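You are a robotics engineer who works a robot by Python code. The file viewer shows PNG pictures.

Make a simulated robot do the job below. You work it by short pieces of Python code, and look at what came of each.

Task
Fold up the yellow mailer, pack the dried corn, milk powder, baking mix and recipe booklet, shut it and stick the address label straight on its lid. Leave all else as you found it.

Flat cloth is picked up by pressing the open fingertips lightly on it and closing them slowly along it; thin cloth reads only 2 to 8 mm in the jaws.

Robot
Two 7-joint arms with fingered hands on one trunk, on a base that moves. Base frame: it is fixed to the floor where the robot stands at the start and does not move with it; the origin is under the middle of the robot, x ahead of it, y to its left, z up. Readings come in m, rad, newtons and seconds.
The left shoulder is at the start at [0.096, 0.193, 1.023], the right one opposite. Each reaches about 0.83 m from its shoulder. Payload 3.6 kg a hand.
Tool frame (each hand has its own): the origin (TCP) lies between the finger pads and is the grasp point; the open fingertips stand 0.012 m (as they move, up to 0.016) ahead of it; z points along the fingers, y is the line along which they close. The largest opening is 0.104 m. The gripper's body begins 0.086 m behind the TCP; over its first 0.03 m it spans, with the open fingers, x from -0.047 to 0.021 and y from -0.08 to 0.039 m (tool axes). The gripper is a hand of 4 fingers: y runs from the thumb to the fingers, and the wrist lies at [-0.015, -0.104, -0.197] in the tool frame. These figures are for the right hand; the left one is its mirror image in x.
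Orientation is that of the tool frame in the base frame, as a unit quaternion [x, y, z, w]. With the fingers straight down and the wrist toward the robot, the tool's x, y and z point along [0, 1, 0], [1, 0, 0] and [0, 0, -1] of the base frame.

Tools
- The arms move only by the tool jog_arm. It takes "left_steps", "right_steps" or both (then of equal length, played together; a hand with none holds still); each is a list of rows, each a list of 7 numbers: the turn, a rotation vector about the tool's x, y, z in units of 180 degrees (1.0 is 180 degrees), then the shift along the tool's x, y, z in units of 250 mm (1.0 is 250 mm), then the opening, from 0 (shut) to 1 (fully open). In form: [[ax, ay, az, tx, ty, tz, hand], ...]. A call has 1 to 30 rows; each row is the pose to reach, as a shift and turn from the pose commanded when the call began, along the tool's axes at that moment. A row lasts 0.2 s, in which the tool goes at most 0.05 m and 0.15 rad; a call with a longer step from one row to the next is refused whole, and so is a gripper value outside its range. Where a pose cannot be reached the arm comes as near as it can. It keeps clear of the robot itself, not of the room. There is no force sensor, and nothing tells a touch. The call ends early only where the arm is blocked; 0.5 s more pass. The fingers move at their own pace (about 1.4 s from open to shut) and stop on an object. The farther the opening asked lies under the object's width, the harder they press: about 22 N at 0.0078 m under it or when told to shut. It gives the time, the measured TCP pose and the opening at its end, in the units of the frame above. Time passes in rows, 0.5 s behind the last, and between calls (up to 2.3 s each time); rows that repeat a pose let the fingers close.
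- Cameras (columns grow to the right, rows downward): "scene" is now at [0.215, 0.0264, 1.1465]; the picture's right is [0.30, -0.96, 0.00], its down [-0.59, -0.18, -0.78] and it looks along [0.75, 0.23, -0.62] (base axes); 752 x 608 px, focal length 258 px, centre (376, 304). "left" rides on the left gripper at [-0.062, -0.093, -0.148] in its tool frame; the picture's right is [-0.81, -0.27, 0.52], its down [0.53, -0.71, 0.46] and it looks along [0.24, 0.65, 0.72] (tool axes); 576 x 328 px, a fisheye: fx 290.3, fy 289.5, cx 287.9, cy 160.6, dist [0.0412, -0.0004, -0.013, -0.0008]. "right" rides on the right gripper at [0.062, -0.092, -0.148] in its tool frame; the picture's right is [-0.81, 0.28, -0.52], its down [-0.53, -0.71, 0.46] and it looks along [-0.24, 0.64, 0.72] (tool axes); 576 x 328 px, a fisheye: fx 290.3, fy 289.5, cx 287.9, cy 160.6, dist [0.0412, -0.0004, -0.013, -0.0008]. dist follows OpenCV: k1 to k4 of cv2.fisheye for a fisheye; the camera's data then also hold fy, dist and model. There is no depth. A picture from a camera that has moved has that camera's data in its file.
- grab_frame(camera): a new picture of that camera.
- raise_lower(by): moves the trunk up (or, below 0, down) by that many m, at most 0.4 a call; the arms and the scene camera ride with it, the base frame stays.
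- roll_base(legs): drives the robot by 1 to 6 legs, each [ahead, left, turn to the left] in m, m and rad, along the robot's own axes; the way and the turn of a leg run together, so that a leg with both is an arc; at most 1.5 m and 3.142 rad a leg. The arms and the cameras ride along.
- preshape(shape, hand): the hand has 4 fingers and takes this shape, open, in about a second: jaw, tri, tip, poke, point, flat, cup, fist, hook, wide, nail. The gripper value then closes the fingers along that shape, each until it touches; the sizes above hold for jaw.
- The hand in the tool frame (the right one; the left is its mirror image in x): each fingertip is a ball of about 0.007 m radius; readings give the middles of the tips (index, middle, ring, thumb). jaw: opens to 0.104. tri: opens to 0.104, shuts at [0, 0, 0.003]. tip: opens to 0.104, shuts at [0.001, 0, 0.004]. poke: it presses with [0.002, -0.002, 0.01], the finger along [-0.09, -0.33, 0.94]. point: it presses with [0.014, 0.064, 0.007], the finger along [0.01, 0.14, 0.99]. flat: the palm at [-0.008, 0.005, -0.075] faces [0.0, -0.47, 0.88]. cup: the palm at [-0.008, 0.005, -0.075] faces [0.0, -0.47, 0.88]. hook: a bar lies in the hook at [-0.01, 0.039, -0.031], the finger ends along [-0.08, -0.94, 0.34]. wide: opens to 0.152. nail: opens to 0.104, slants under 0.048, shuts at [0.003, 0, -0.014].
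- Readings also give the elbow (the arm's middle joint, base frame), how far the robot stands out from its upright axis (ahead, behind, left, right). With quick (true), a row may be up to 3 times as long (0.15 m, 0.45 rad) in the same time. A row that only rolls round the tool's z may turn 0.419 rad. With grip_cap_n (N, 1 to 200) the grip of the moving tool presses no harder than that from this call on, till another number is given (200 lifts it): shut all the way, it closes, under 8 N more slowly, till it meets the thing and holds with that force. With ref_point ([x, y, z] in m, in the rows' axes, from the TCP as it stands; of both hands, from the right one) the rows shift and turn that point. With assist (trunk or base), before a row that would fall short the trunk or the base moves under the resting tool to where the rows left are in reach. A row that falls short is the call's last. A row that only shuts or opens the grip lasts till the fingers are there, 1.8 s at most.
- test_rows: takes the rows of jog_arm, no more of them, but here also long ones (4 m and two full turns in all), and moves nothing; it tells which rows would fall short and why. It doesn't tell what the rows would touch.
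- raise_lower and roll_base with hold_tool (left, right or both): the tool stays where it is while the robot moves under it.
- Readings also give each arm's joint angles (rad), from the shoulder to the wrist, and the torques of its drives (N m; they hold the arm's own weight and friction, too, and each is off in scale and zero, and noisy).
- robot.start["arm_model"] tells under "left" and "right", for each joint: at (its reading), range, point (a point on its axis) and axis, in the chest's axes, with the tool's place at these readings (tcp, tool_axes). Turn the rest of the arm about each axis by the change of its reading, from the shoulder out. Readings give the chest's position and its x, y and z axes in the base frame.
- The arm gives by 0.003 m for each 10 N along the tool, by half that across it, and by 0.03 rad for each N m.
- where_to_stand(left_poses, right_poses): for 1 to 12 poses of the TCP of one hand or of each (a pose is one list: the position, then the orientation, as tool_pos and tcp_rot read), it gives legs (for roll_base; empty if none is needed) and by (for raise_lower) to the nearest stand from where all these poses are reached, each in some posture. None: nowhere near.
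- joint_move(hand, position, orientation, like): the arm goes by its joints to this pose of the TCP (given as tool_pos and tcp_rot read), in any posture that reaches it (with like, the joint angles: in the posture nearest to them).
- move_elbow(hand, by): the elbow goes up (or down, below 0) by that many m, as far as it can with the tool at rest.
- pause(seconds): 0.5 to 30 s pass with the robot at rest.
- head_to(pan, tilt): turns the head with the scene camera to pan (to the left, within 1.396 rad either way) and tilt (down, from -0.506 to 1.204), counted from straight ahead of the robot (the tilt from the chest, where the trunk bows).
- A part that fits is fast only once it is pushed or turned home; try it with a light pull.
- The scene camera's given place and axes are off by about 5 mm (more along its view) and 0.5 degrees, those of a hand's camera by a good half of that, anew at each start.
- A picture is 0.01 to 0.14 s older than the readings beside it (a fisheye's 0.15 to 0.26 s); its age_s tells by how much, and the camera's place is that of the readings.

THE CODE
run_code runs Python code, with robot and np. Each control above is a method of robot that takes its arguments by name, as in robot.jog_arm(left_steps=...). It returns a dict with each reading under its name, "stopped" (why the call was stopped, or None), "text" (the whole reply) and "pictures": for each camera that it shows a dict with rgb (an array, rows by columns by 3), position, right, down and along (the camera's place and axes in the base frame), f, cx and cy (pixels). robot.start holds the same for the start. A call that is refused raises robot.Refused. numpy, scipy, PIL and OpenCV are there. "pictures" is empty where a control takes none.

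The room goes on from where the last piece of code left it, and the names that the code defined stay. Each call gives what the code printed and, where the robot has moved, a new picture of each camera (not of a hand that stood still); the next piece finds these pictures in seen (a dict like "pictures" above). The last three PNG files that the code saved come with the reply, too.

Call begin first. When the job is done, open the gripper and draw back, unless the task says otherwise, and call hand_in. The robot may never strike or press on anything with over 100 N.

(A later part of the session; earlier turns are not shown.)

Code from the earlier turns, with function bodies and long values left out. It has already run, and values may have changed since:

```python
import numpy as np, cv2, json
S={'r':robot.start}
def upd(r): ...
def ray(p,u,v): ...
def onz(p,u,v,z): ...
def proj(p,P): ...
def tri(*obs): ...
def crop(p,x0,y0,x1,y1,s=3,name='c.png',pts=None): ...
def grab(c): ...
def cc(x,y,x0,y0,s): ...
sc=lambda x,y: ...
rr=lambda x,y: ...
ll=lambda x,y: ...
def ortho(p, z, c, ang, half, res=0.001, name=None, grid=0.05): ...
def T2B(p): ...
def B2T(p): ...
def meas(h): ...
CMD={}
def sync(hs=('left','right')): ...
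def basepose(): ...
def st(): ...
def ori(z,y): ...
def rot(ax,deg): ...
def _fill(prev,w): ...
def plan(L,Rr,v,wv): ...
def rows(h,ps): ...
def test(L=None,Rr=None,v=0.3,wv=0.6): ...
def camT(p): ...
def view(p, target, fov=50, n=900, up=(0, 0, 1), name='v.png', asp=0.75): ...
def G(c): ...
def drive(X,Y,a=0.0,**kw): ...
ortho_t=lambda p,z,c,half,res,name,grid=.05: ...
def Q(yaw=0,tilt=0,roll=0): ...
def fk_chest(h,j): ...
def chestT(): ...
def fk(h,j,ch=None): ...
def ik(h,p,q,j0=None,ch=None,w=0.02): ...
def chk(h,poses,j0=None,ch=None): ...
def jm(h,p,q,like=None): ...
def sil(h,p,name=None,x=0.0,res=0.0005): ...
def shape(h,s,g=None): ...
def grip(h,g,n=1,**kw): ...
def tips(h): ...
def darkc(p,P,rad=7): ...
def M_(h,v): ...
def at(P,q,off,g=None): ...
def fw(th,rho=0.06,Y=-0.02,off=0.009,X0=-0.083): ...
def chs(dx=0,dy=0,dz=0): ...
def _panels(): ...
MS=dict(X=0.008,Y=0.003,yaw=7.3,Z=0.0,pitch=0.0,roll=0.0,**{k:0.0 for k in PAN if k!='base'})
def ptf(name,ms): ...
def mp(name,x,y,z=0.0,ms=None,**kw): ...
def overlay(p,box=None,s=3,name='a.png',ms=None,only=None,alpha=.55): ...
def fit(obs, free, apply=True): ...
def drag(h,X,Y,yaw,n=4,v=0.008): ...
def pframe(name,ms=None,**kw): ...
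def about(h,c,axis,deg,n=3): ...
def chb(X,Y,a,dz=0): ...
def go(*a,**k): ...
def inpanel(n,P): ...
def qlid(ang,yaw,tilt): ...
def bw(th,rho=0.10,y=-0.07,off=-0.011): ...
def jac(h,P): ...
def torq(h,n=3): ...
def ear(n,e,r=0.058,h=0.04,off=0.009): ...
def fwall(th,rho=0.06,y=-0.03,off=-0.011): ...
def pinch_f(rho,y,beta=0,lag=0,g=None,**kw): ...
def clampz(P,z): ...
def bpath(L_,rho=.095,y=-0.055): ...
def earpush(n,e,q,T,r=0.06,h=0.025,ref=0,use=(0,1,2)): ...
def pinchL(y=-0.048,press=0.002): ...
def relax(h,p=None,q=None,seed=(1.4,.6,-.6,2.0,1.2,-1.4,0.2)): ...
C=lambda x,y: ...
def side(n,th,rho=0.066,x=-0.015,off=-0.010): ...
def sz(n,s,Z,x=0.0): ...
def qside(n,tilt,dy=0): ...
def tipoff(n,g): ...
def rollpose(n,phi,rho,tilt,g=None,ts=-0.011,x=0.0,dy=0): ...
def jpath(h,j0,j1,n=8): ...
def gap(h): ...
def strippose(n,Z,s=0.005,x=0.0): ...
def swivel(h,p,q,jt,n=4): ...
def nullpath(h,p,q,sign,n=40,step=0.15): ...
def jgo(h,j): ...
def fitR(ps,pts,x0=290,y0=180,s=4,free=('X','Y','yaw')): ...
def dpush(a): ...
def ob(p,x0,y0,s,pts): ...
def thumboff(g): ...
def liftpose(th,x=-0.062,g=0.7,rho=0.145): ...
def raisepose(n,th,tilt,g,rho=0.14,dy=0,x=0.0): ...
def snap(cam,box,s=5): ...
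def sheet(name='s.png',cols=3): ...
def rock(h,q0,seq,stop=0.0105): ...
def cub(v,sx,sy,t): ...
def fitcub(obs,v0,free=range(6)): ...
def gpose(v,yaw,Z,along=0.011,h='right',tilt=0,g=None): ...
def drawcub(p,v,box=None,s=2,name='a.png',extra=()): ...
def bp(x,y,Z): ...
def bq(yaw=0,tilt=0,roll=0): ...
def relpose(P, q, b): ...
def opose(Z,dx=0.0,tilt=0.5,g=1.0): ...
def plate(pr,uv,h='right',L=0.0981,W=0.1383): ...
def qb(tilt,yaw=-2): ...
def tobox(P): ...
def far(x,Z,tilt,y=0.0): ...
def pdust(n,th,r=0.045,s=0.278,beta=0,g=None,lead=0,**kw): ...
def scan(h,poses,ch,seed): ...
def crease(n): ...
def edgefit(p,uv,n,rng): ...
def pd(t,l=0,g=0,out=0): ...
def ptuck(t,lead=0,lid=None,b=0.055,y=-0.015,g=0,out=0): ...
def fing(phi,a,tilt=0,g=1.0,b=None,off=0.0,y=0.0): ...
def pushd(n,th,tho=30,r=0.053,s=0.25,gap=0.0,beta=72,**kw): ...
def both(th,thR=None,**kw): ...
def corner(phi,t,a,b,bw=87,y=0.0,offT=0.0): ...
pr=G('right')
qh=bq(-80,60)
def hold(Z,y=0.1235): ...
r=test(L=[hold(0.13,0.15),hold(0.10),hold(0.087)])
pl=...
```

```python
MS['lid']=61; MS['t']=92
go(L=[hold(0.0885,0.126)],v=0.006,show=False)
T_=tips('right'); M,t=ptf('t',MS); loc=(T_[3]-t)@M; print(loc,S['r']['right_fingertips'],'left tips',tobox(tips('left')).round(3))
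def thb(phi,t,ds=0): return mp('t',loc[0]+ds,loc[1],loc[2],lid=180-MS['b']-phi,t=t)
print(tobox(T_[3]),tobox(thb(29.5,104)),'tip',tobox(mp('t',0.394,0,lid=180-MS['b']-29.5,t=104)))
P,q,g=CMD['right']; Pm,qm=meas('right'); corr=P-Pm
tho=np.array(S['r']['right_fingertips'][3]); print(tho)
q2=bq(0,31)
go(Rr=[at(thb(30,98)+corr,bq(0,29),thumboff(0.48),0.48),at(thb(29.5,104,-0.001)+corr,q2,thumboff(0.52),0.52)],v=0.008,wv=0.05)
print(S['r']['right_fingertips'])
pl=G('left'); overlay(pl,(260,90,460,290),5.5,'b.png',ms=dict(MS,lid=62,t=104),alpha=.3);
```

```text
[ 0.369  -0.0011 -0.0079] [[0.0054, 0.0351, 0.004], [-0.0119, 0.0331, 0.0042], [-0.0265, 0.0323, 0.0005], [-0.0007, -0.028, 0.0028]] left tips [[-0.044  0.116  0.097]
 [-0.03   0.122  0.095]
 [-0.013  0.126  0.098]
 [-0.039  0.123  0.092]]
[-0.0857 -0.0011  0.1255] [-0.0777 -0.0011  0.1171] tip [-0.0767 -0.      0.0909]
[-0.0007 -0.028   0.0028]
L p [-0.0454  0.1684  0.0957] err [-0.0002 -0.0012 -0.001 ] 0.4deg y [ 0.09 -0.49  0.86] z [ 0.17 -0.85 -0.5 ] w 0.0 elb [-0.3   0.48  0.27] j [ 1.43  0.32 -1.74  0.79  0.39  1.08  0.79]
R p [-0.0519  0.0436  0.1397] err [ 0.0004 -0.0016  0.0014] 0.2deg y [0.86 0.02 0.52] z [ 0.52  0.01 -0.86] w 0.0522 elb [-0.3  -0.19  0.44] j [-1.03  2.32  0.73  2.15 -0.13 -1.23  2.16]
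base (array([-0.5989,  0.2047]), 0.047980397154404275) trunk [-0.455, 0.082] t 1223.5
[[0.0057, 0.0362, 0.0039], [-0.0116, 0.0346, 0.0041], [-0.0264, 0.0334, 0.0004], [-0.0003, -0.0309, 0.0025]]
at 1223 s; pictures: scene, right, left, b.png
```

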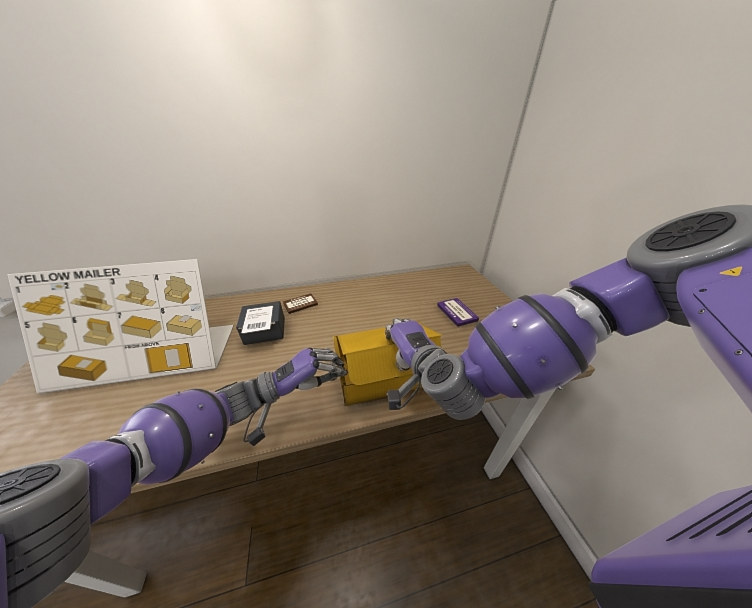

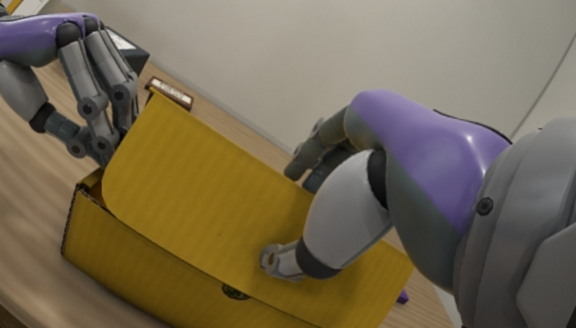

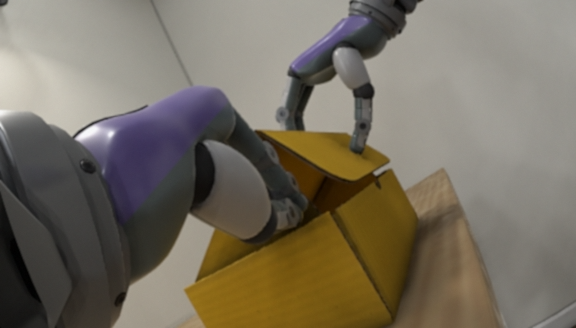

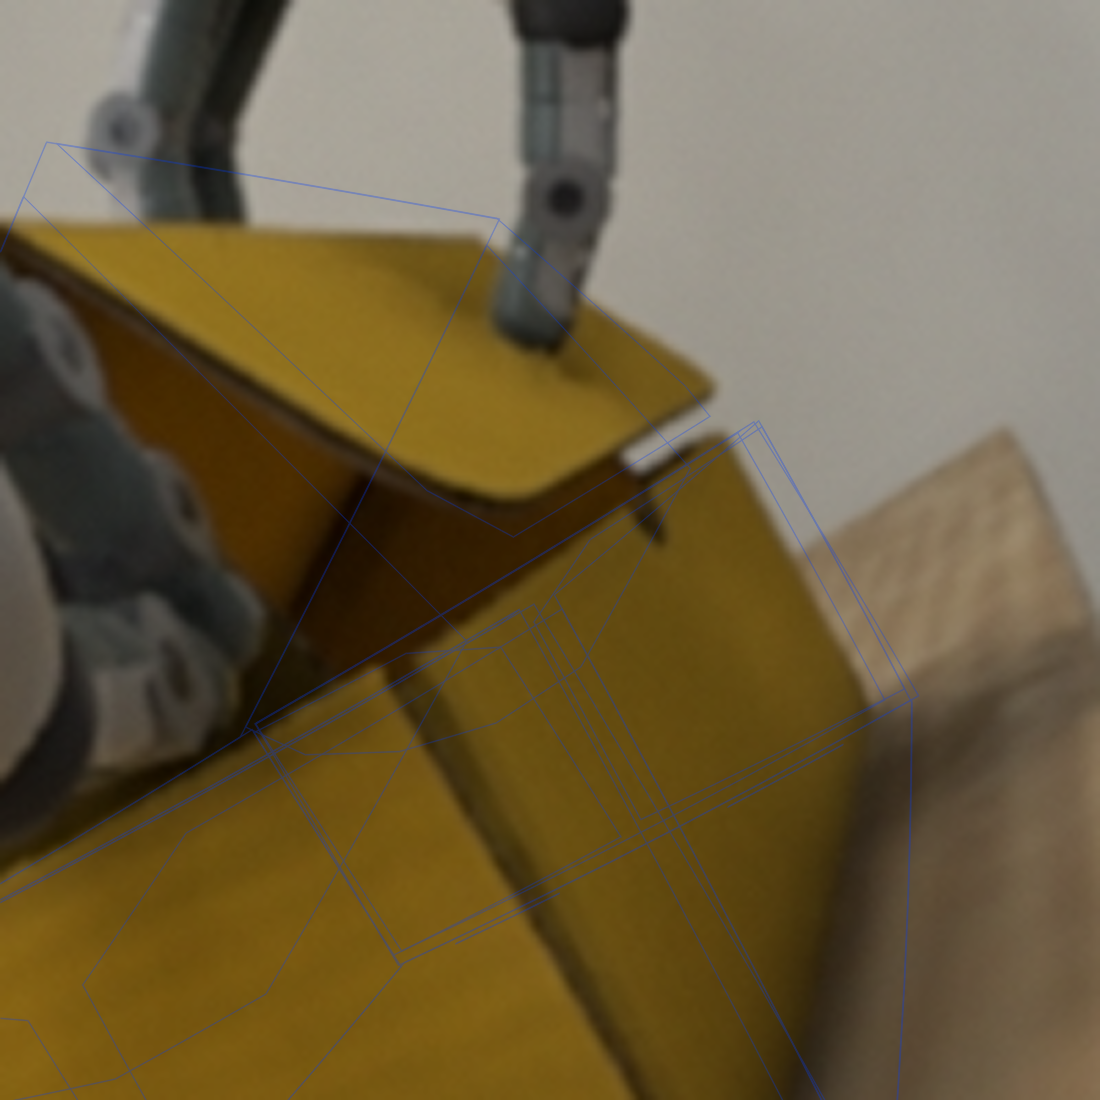

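```python
ps=G('scene')
for dz in (0.004,0.003):
    P,q,g=CMD['left']; go(L=[(P-[0,0,dz],q,0.0)],v=0.004,show=False)
    print('err',(meas('left')[0]-CMD['left'][0]).round(4),tobox(tips('left'))[3].round(4),S['r']['left_fingertips'][3],S['r']['left_joint torques'])
pl=G('left'); crop(pl,170,90,460,328,4,'b.png')
pr=G('right'); crop(pr,0,40,420,328,3,'c.png')
```

```text
err [0.0005 0.0002 0.0012] [-0.0383  0.1249  0.0909] [0.001, -0.0028, 0.0012] [16.46, -1.54, 4.48, 0.0, 0.68, 0.72, 0.0]
err [-0.0004 -0.0003  0.0032] [-0.0387  0.1233  0.0913] [0.0012, -0.001, 0.0015] [14.82, -1.3, 3.24, -0.48, 0.15, 0.12, -0.02]
at 1225 s; pictures: scene, left, b.png, c.png
```

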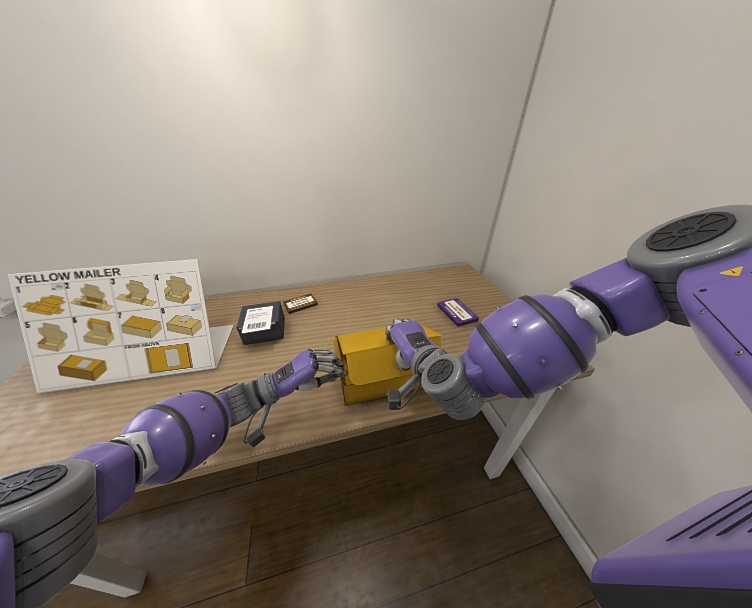

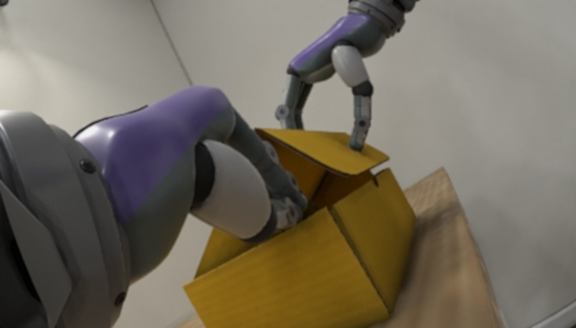

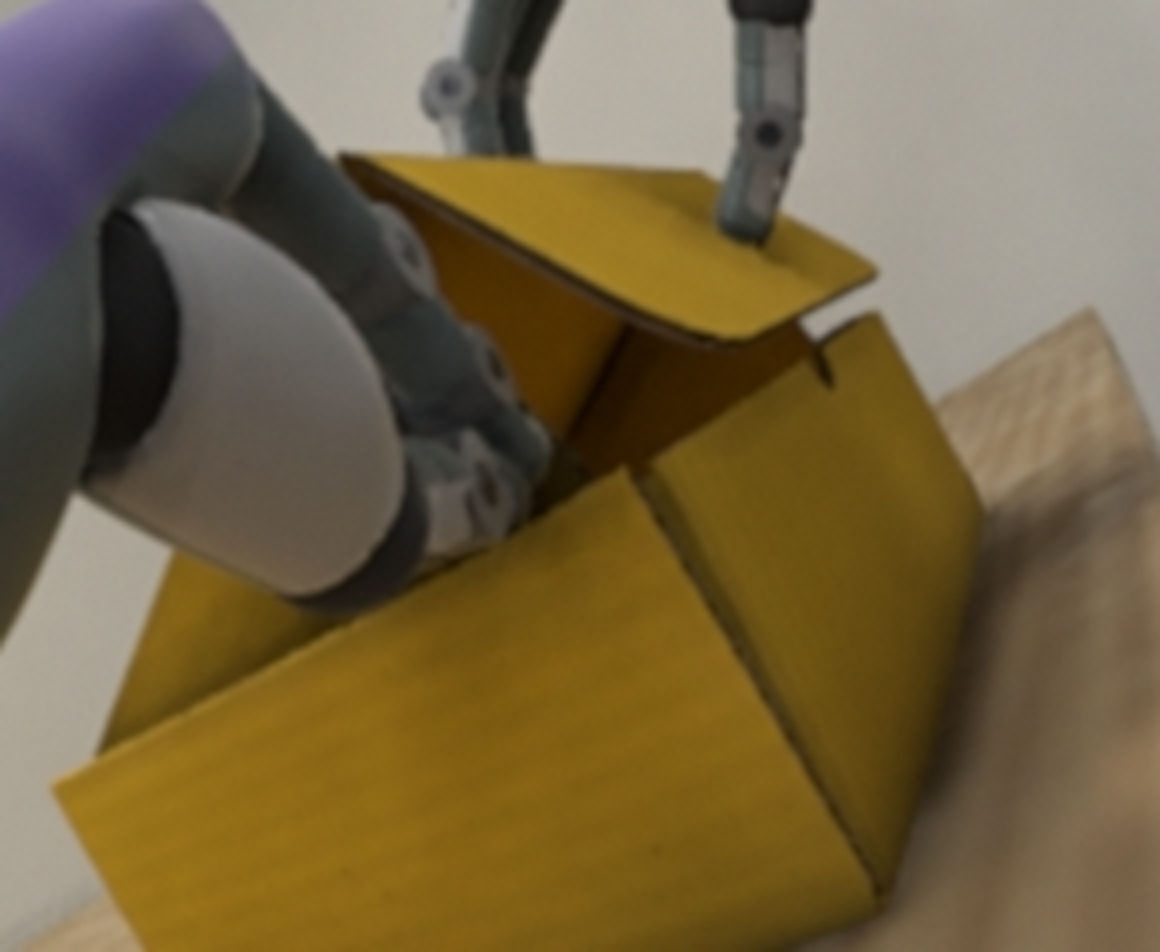

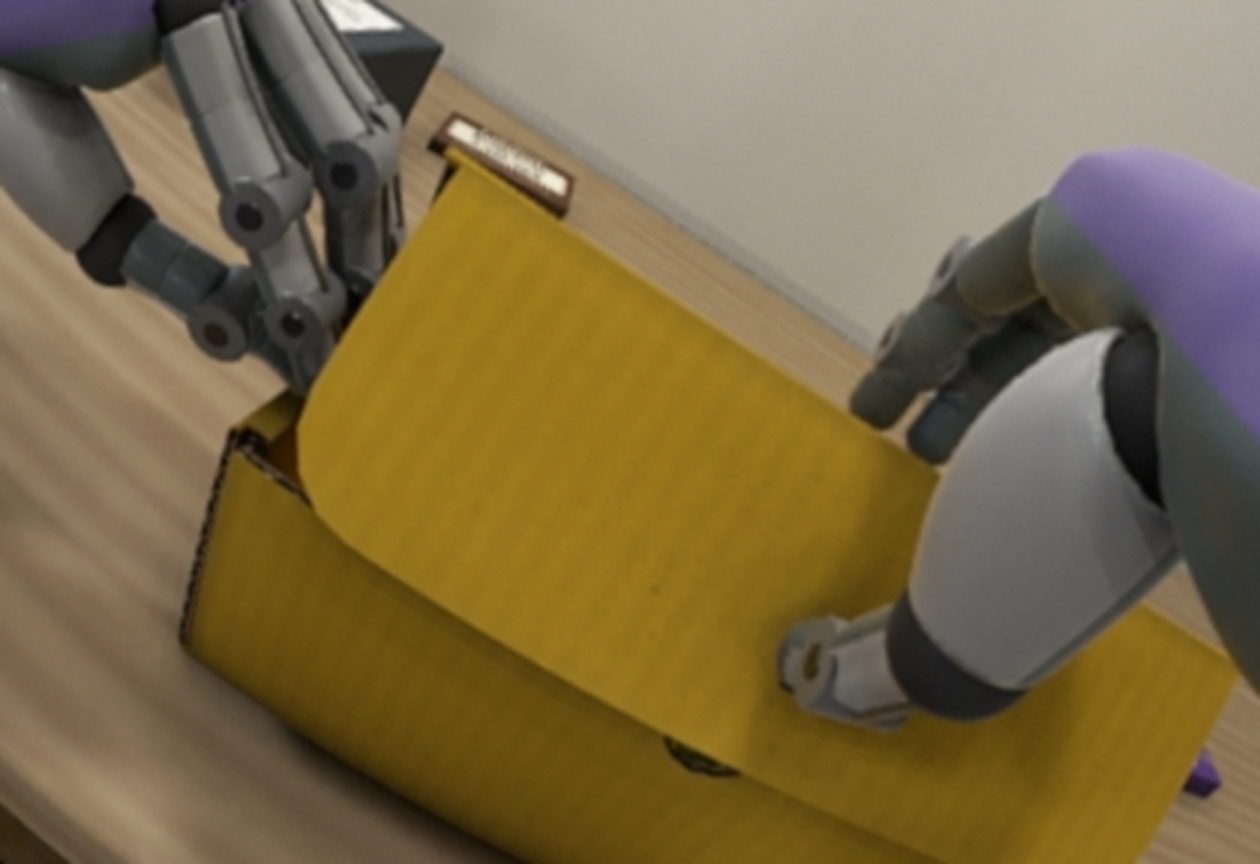

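```python
oL=ob(pl,170,90,4,[(340,155,'lid',0.3205,0.1145),(702,173,'lid',0.3205,-0.1145),(52,789,'b',0.1605,0.122),(875,313,'f',-0.1612,-0.122),(645,463,'f',-0.1612,0.122),(712,343,'t',0.390,0.105),(876,268,'t',0.390,-0.105),(884,905,'base',-0.08,0.127),(985,520,'base',-0.08,-0.125)])
oR=ob(pr,0,40,3,[(449,151,'lid',0.3205,0.1145),(236,437,'f',-0.1612,0.122),(185,640,'base',-0.08,0.125)])
fit(oL+oR,['X','Y','yaw','lid','b','t','f'])
print('phi',180-MS['b']-MS['lid'], 'tip',tobox(mp('t',0.394,0)),'wall',tobox(mp('f',-0.1612,0)),'hinge',tobox(mp('lid',0.1605,0)))
T_=tips('right'); M,t=ptf('lid',MS); print(((T_-t)@M).round(4)); M,t=ptf('t',MS); loc=(T_[3]-t)@M; print(loc, tobox(T_[3]))
overlay(pl,(170,90,460,328),4,'b.png',alpha=.3);
```

```text
{'X': 0.0138, 'Y': 0.0431, 'yaw': 0.4049, 'lid': 64.7728, 'b': 88.1154, 't': 86.0827, 'f': 87.8848} res [ 1.1  2.   0.4  2.3  3.5 -1.  -1.   1.   0.9 -0.2 -2.3 -1.3 -0.2  0.4 -0.3  3.2 -0.5 -1.2 -2.  -1.1  1.4  1.2 -1.4  1.5]
phi 27.111844324116376 tip [-0.0977  0.      0.0929] wall [-0.083  -0.      0.0836] hinge [0.0826 0.     0.083 ]
[[ 0.2982  0.0077 -0.0104]
 [ 0.2973 -0.0105 -0.0096]
 [ 0.2996 -0.0255 -0.0127]
 [ 0.333   0.0002  0.0448]]
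[ 0.3661  0.0002 -0.0094] [-0.0913  0.0002  0.1217]
at 1225 s; pictures: b.png
```

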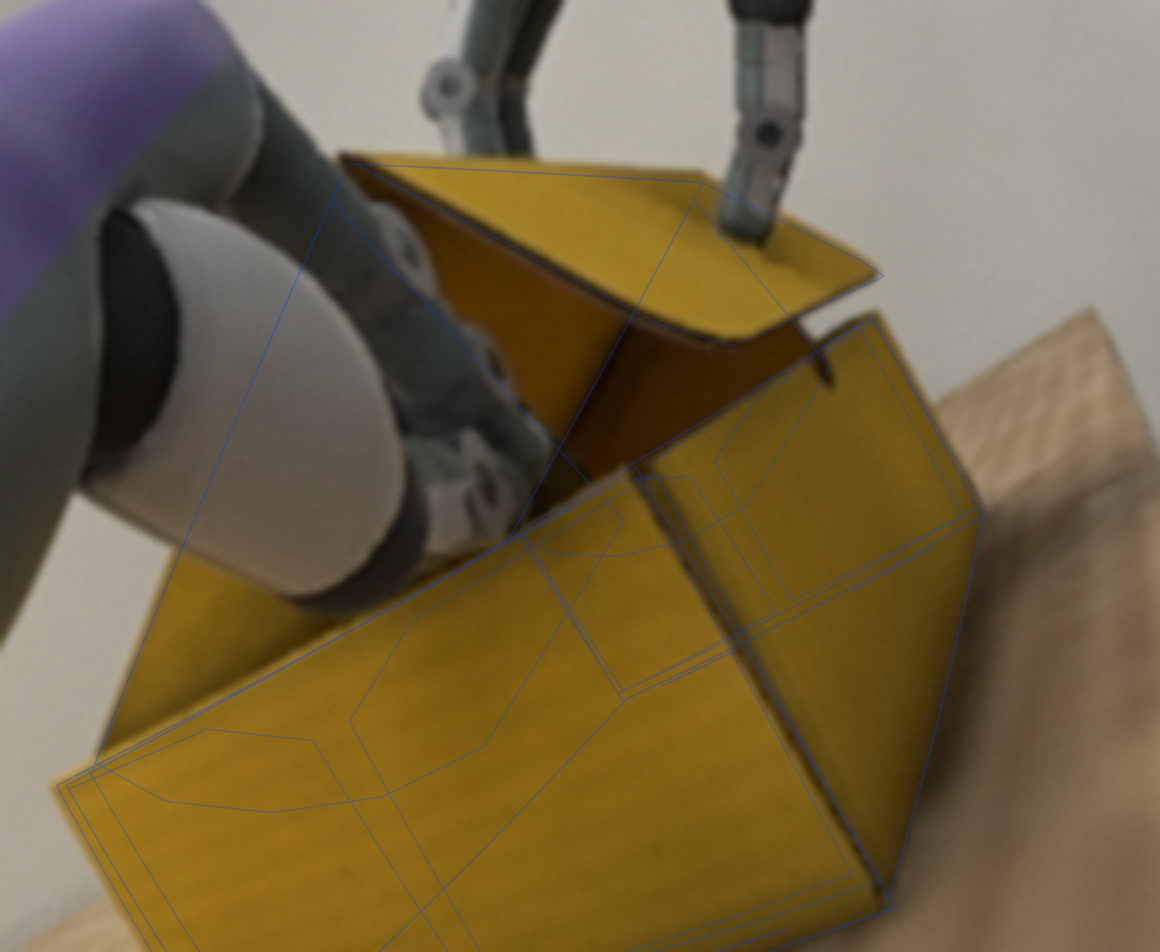

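```python
P,q,g=CMD['left']; go(L=[(P-[0,0,0.002],q,0.0)],v=0.004,show=False)
P,q,g=CMD['right']; Pm,qm=meas('right'); corr=P-Pm
tho=np.array(S['r']['right_fingertips'][3]); print(tho,thumboff(0.52))
go(Rr=[at(thb(28.5,92)+corr,bq(0,35),tho,0.52),at(thb(29.5,99)+corr,bq(0,38),tho,0.52),at(thb(30,105)+corr,bq(0,40),tho,0.52)],v=0.008,wv=0.06)
print(S['r']['right_fingertips'], tobox(tips('right')[3]))
pl=G('left'); overlay(pl,(230,90,430,290),5.5,'b.png',ms=dict(MS,lid=62,t=105),alpha=.3);
```

```text
[-0.0003 -0.0309  0.0025] [ 0.     -0.035   0.0025]
L p [-0.0453  0.1697  0.0903] err [-0.      0.0002  0.0026] 0.4deg y [ 0.09 -0.49  0.87] z [ 0.17 -0.85 -0.5 ] w 0.0 elb [-0.3   0.48  0.27] j [ 1.44  0.3  -1.77  0.76  0.42  1.1   0.78]
R p [-0.0433  0.0429  0.1426] err [-0.0011 -0.0017  0.0001] 0.4deg y [0.77 0.   0.64] z [ 0.64  0.   -0.77] w 0.0509 elb [-0.29 -0.18  0.42] j [-1.11  2.34  0.74  2.12 -0.3  -1.37  2.23]
base (array([-0.5989,  0.2047]), 0.047980397154404275) trunk [-0.455, 0.082] t 1226.7
[[0.0061, 0.0345, 0.0031], [-0.0121, 0.034, 0.0041], [-0.0271, 0.0351, 0.0004], [-0.0003, -0.0309, 0.0025]] [-0.0793  0.      0.1209]
at 1227 s; pictures: scene, right, b.png
```

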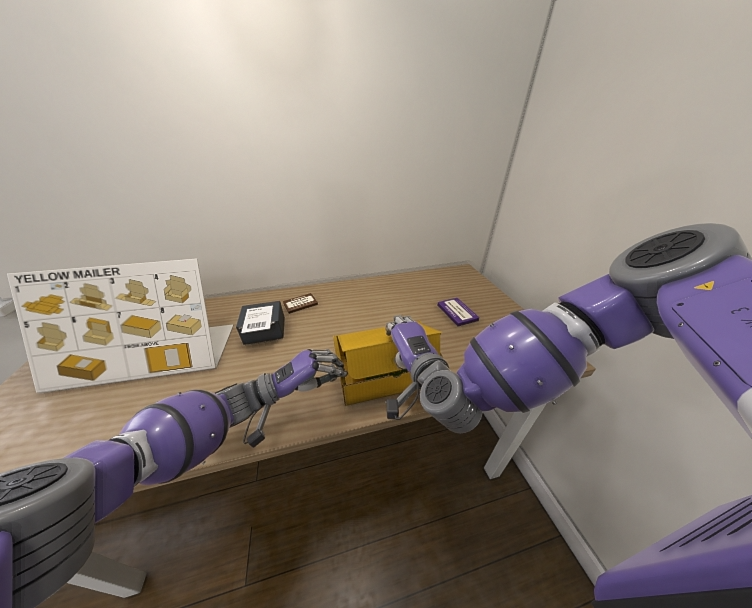

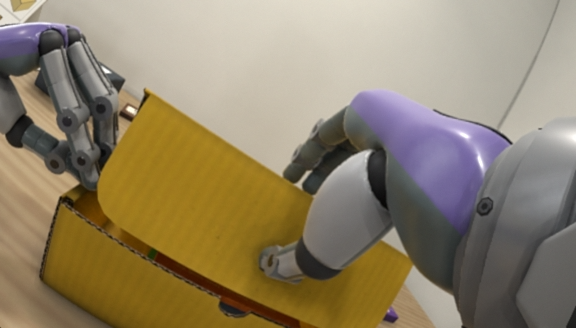

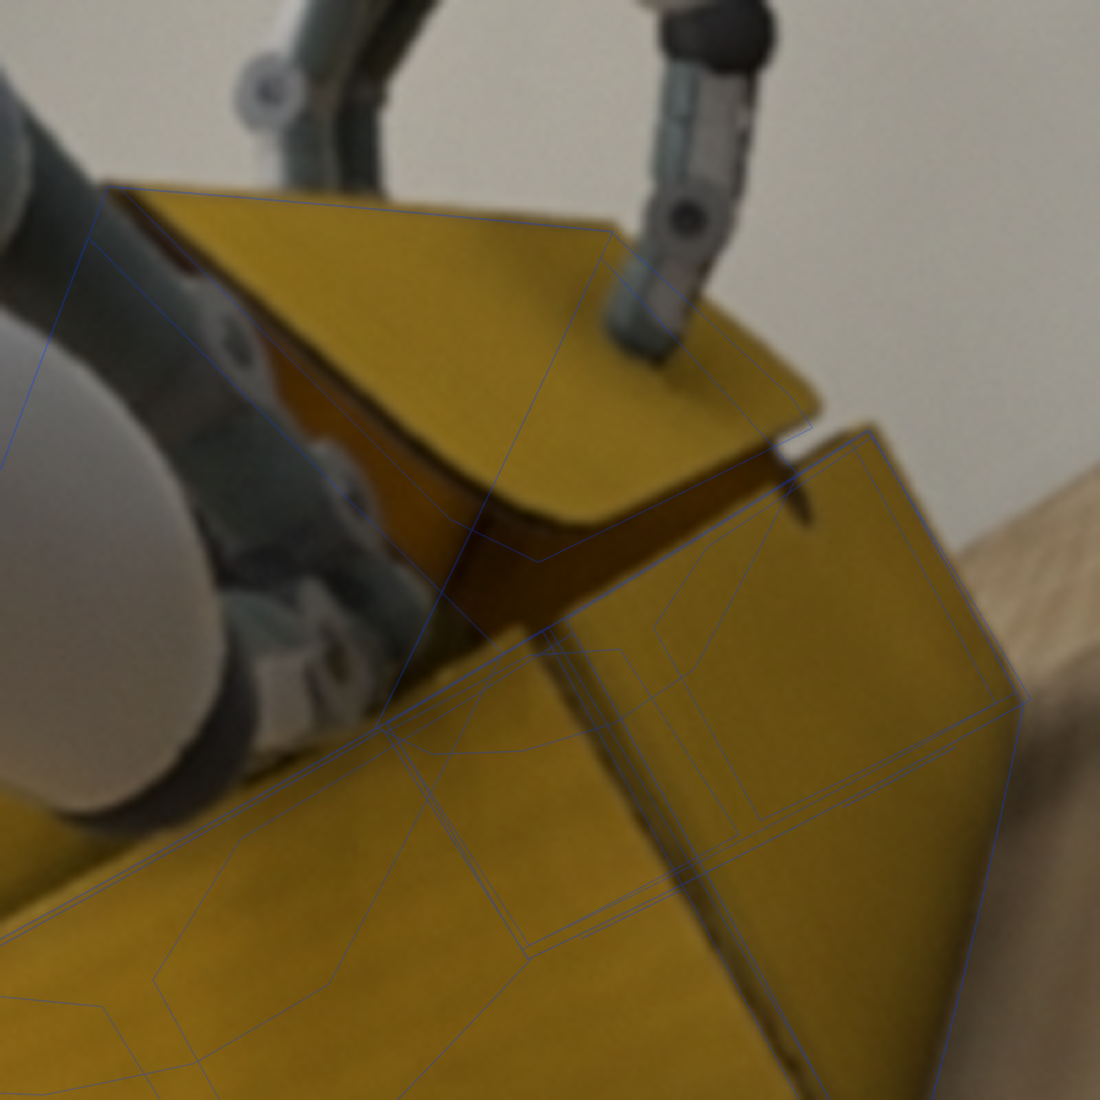

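```python
print(MS); print(corr,tho)
st()
pl=G('left'); ps=G('scene'); pr=G('right')
crop(pl,230,90,430,290,4,'a.png')
crop(ps,200,150,600,550,2,'b.png')
crop(pr,0,0,576,328,2,'c.png')
```

```text
{'X': 0.013800676194645128, 'Y': 0.043129859869449186, 'yaw': 0.4049360646922347, 'Z': 0, 'pitch': 0, 'roll': 0, 'f': 87.88475635835374, 'b': 88.11538455062525, 'lid': 64.77277112525837, 't': 86.08265877436816, 'efL': 90, 'ebL': 90, 'oL': 90, 'sL': 90, 'iL': 90, 'dL': 99.41291570805738, 'efR': 90.60813805616695, 'ebR': 92.23572096497655, 'oR': 90, 'sR': 90, 'iR': 90, 'dR': 98.19368543503924}
[-0.0012  0.0014 -0.0007] [-0.0003 -0.0309  0.0025]
L p [-0.0453  0.1697  0.0903] err [-0.      0.0002  0.0026] 0.4deg y [ 0.09 -0.49  0.87] z [ 0.17 -0.85 -0.5 ] w 0.0 elb [-0.3   0.48  0.27] j [ 1.44  0.3  -1.77  0.76  0.42  1.1   0.78]
R p [-0.0433  0.0429  0.1426] err [-0.0011 -0.0017  0.0001] 0.4deg y [0.77 0.   0.64] z [ 0.64  0.   -0.77] w 0.0509 elb [-0.29 -0.18  0.42] j [-1.11  2.34  0.74  2.12 -0.3  -1.37  2.23]
base (array([-0.5989,  0.2047]), 0.047980397154404275) trunk [-0.455, 0.082] t 1226.7
at 1227 s; pictures: a.png, b.png, c.png
```

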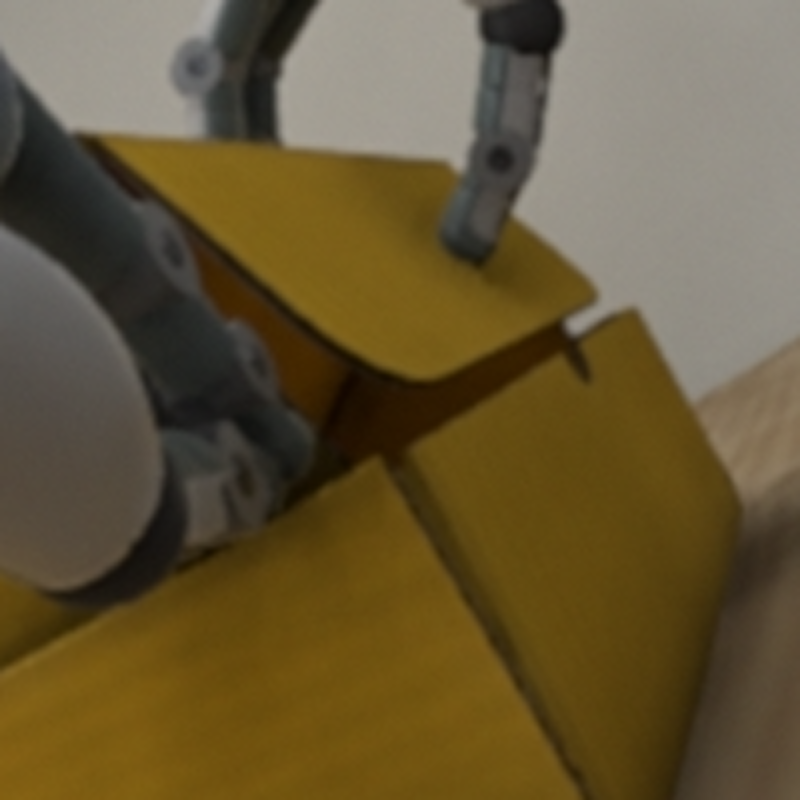

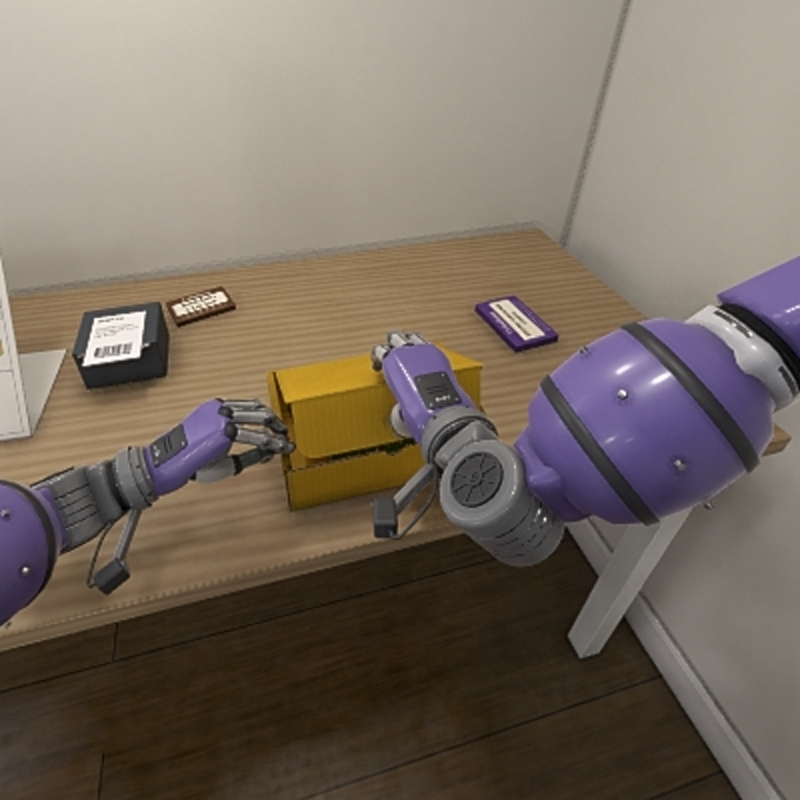

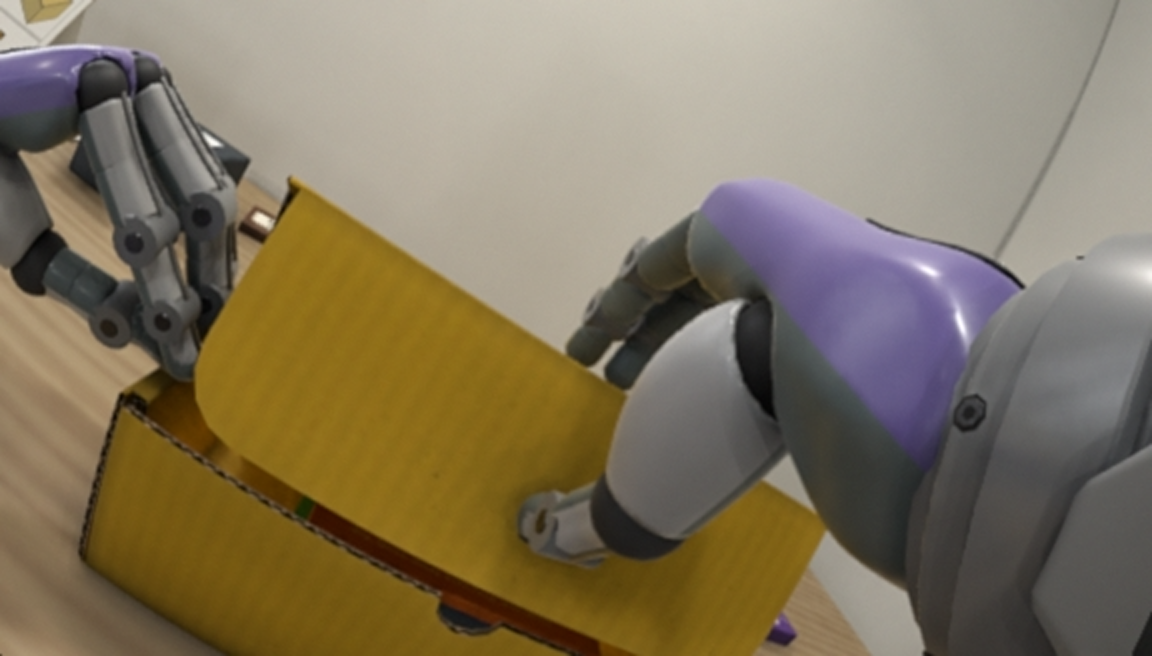

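```python
for phi,t in [(30,105),(30,111),(28,110),(26,108),(24,106),(22,104),(20,101)]:
    P=thb(phi,t)+corr
    kw=dict(lid=180-MS['b']-phi,t=t-5)
    print(phi,t,tobox(P).round(4),'tip(t-5)',tobox(mp('t',0.394,0,0,**kw)).round(4),'crease',tobox(mp('lid',0.3205,0,0,**kw)).round(4))
print(tips('right'))
print(loc)
```

```text
30 105 [-0.078   0.0016  0.1207] tip(t-5) [-0.0811  0.      0.0939] crease [-0.0559  0.      0.163 ]
30 111 [-0.0736  0.0016  0.1187] tip(t-5) [-0.0737  0.      0.0916] crease [-0.0559  0.      0.163 ]
28 110 [-0.0755  0.0016  0.1136] tip(t-5) [-0.0752  0.      0.0865] crease [-0.0586  0.      0.1581]
26 108 [-0.0781  0.0016  0.1086] tip(t-5) [-0.0777 -0.      0.0815] crease [-0.0612 -0.      0.1531]
24 106 [-0.0804  0.0016  0.1035] tip(t-5) [-0.0801  0.      0.0764] crease [-0.0635  0.      0.148 ]
22 104 [-0.0826  0.0016  0.0984] tip(t-5) [-0.0822  0.      0.0713] crease [-0.0657  0.      0.1429]
20 101 [-0.0854  0.0016  0.0934] tip(t-5) [-0.0855 -0.      0.0664] crease [-0.0677  0.      0.1377]
[[-0.0148  0.049   0.1623]
 [-0.0145  0.0308  0.1611]
 [-0.016   0.0158  0.1647]
 [-0.0655  0.0426  0.1209]]
[ 0.3661  0.0002 -0.0094]
at 1227 s; pictures: none, as the robot has not moved
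```

```python
q=bq(0,40)
P1=at(thb(30,111)+corr,q,tho,0.52)
P2=at(thb(26,109.5)+corr,q,tho,0.52)
P3=at(thb(23,107)+corr,q,tho,0.52)
test(Rr=[P1,P2,P3])
go(Rr=[P1],v=0.01)
pl=G('left'); pr=G('right')
crop(pl,230,90,430,290,4,'a.png')
crop(pr,0,0,576,328,2,'c.png')
```

```text
every row is in reach
right fingertips at the last pose, as now bent (base frame): [[0.663, 0.026, 0.942], [0.675, 0.013, 0.942], [0.684, 0.001, 0.945], [0.63, -0.013, 0.901]]
L p [-0.0454  0.1698  0.0903] err [-0.0001  0.0003  0.0026] 0.4deg y [ 0.09 -0.49  0.87] z [ 0.17 -0.85 -0.5 ] w 0.0 elb [-0.3   0.48  0.27] j [ 1.44  0.3  -1.77  0.76  0.42  1.1   0.78]
R p [-0.0383  0.0447  0.1402] err [-0.0005  0.     -0.0003] 0.5deg y [ 0.77 -0.    0.64] z [ 0.64  0.   -0.77] w 0.0509 elb [-0.29 -0.19  0.42] j [-1.12  2.34  0.74  2.1  -0.3  -1.36  2.24]
base (array([-0.5989,  0.2047]), 0.047980397154404275) trunk [-0.455, 0.082] t 1227.3
at 1227 s; pictures: scene, right, a.png, c.png
```

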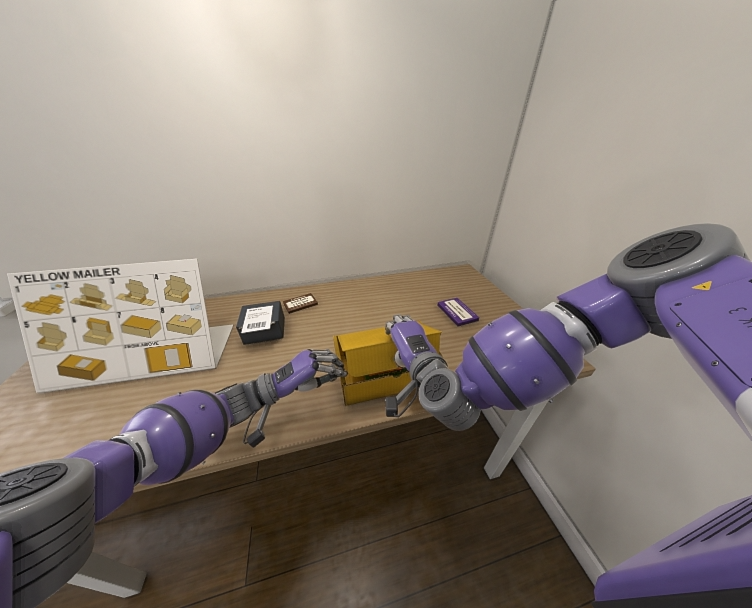

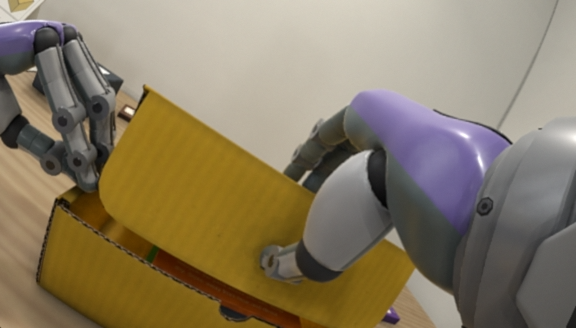

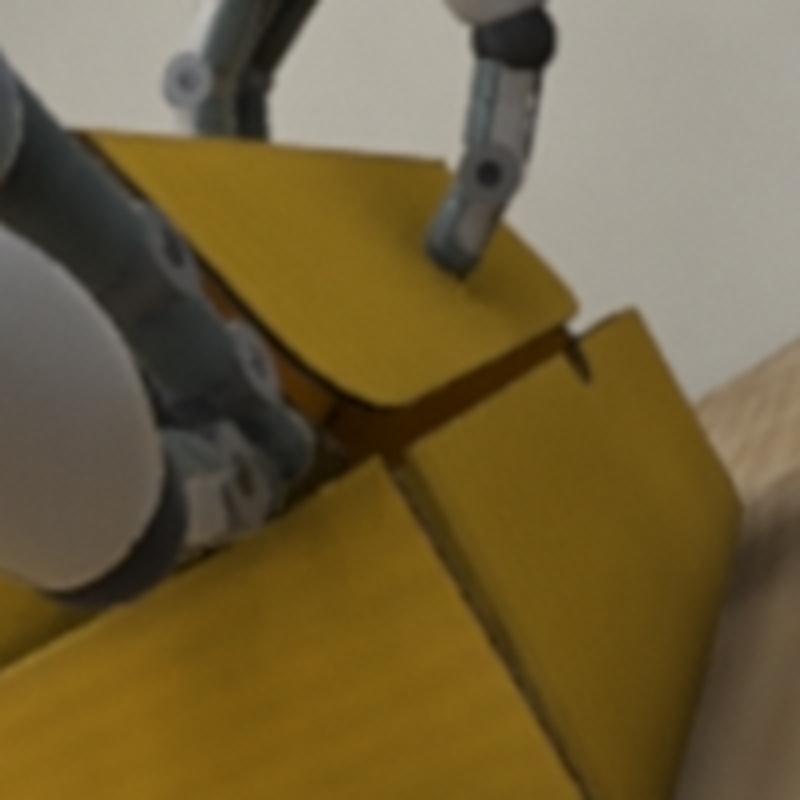

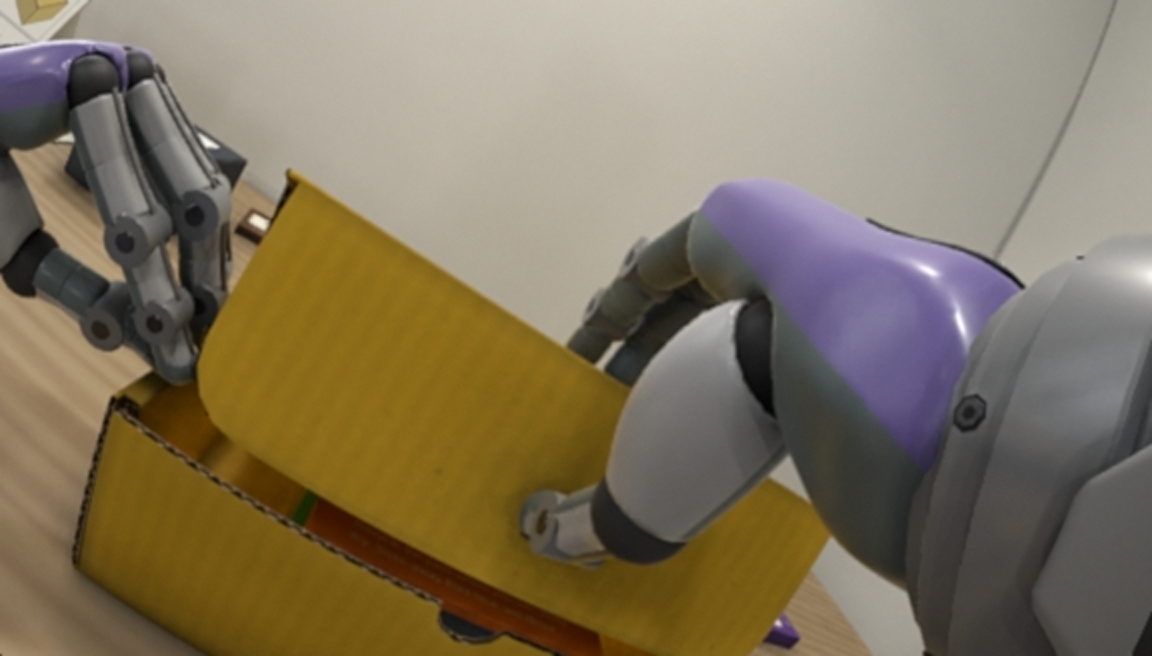

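```python
go(Rr=[P2,P3],v=0.008)
pl=G('left'); pr=G('right')
crop(pl,230,90,430,290,4,'a.png')
crop(pr,0,0,576,328,2,'c.png')
```

```text
L p [-0.0454  0.1697  0.0903] err [-0.0001  0.0001  0.0026] 0.4deg y [ 0.09 -0.49  0.87] z [ 0.17 -0.85 -0.5 ] w 0.0 elb [-0.3   0.48  0.27] j [ 1.44  0.3  -1.77  0.76  0.42  1.1   0.78]
R p [-0.0438  0.0431  0.1224] err [ 0.0004 -0.0015  0.0002] 0.3deg y [0.77 0.   0.64] z [ 0.64  0.   -0.77] w 0.0501 elb [-0.29 -0.18  0.4 ] j [-1.17  2.36  0.74  2.07 -0.34 -1.39  2.26]
base (array([-0.5989,  0.2047]), 0.047980397154404275) trunk [-0.455, 0.082] t 1228.5
at 1229 s; pictures: scene, right, a.png, c.png
```

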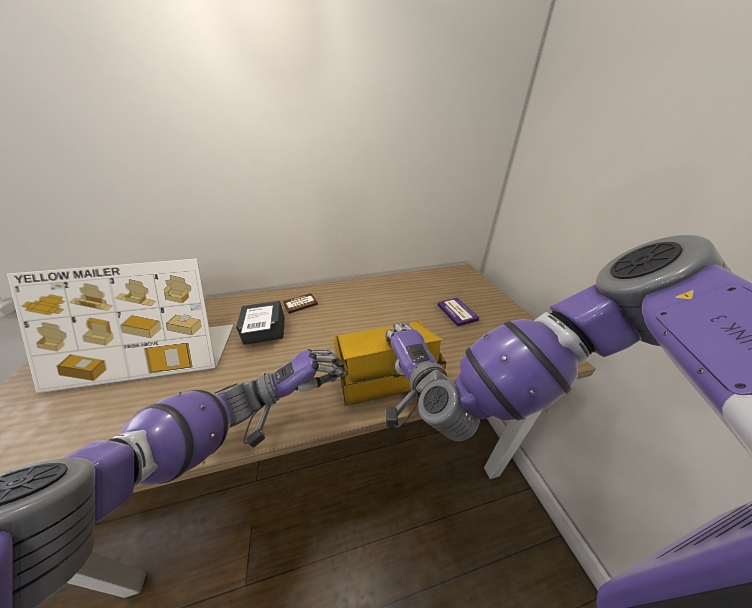

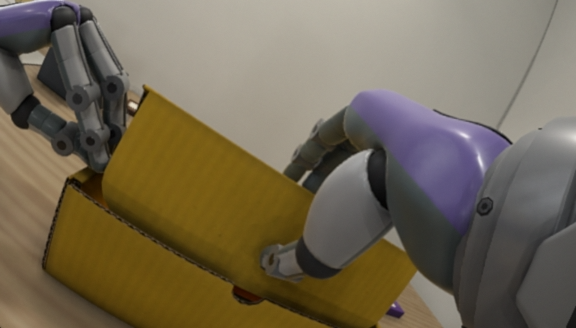

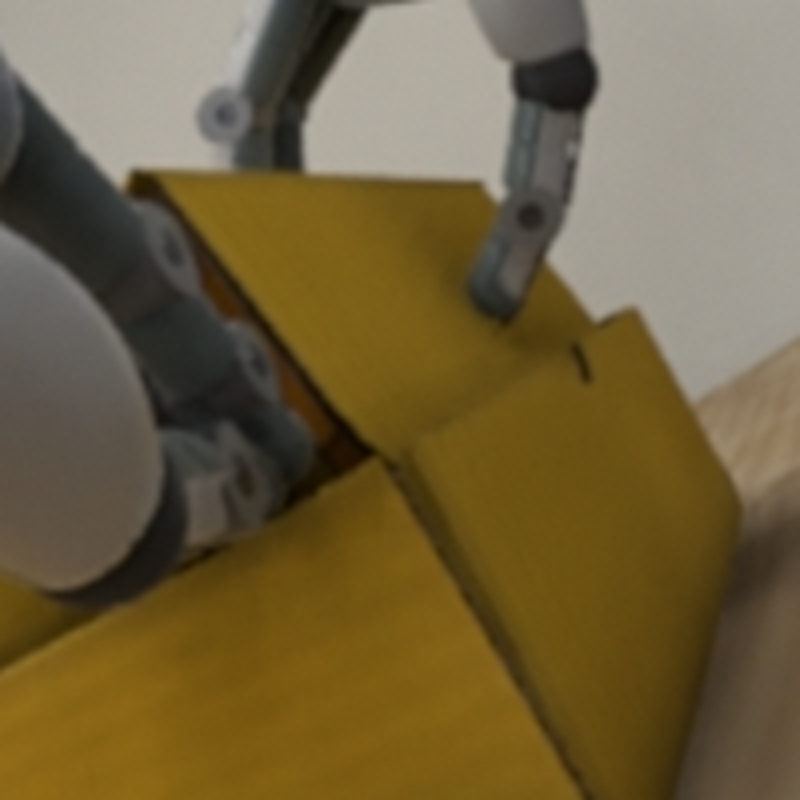

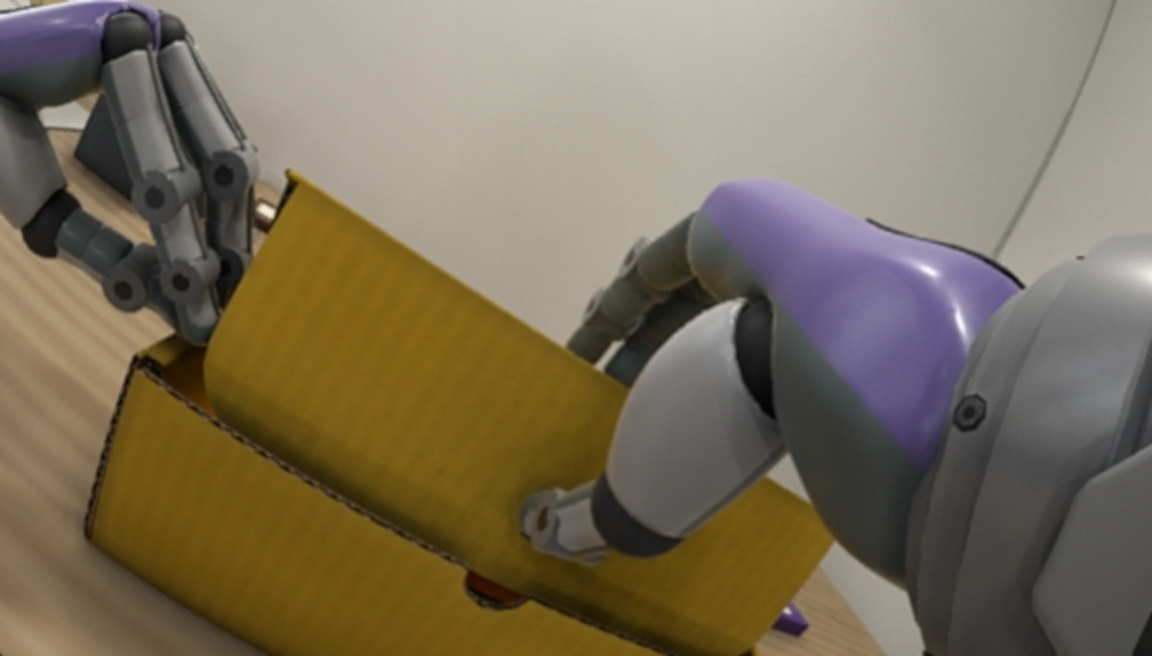

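```python
print([ (j['range']) for j in robot.start['arm_model']['right']['joints']] if 'joints' in robot.start['arm_model']['right'] else robot.start['arm_model']['right'].keys())
print([tobox(t).round(4) for t in tips('right')])
F1=fing(22,0.034,30,0.65); F2=fing(18,0.034,22,0.7); F3=fing(10,0.034,15,0.7); F4=fing(0,0.03,10,0.7)
for F in (F1,F2,F3,F4):
    print(tobox(F[0]).round(4),'thumb',tobox(F[0]+F[1].apply([0,-0.008-0.052*F[2],0.003])).round(4))
test(Rr=[F1,F2,F3,F4])
```

```text
dict_keys(['at', 'range', 'point', 'axis', 'slides', 'tcp', 'tool_axes'])
[array([-0.0291,  0.0064,  0.1421]), array([-0.0289, -0.0118,  0.141 ]), array([-0.0304, -0.0268,  0.1445]), array([-0.078 , -0.0005,  0.1005])]
[-0.0683  0.      0.1211] thumb [-0.103   0.      0.0976]
[-0.0763  0.      0.1174] thumb [-0.1163  0.      0.098 ]
[-0.0829  0.      0.1058] thumb [-0.125   0.      0.0914]
[-0.0908 -0.      0.0879] thumb [-0.134  -0.      0.0772]
every row is in reach
right fingertips at the last pose, as now bent (base frame): [[0.644, 0.007, 0.891], [0.656, -0.007, 0.891], [0.667, -0.017, 0.895], [0.602, -0.041, 0.88]]
at 1229 s; pictures: scene
```

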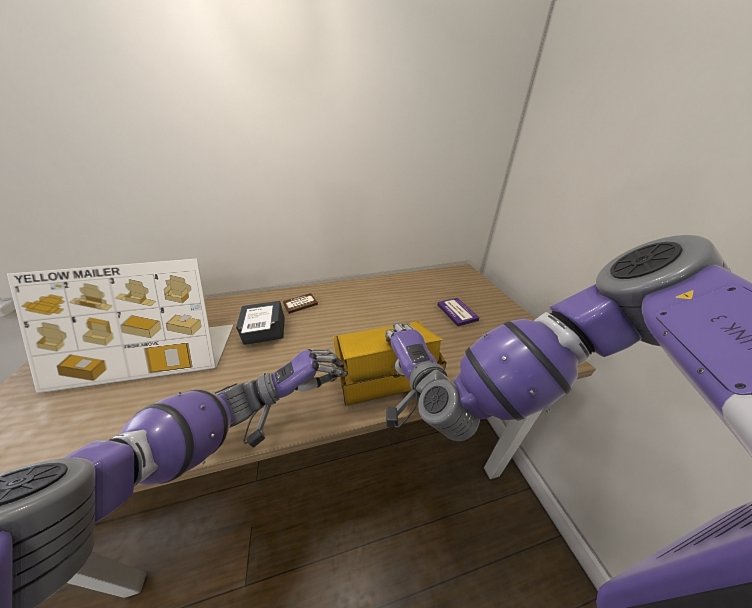

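```python
go(Rr=[fing(22,0.035,36,0.55),fing(21,0.035,30,0.62)],v=0.005,wv=0.05)
pl=G('left'); pr=G('right')
crop(pl,230,90,430,290,4,'a.png')
crop(pr,0,0,576,328,2,'c.png')
```

```text
L p [-0.0454  0.1695  0.0903] err [-0.0001 -0.      0.0026] 0.5deg y [ 0.09 -0.49  0.87] z [ 0.17 -0.85 -0.5 ] w 0.0 elb [-0.29  0.48  0.26] j [ 1.43  0.3  -1.77  0.75  0.42  1.11  0.78]
R p [-0.0518  0.0425  0.1199] err [ 0.0014 -0.0001  0.0004] 0.4deg y [0.87 0.   0.5 ] z [ 0.5   0.01 -0.87] w 0.0652 elb [-0.29 -0.19  0.43] j [-1.07  2.34  0.73  2.11 -0.13 -1.24  2.19]
base (array([-0.5989,  0.2047]), 0.047980397154404275) trunk [-0.455, 0.082] t 1230.5
at 1231 s; pictures: scene, right, a.png, c.png
```

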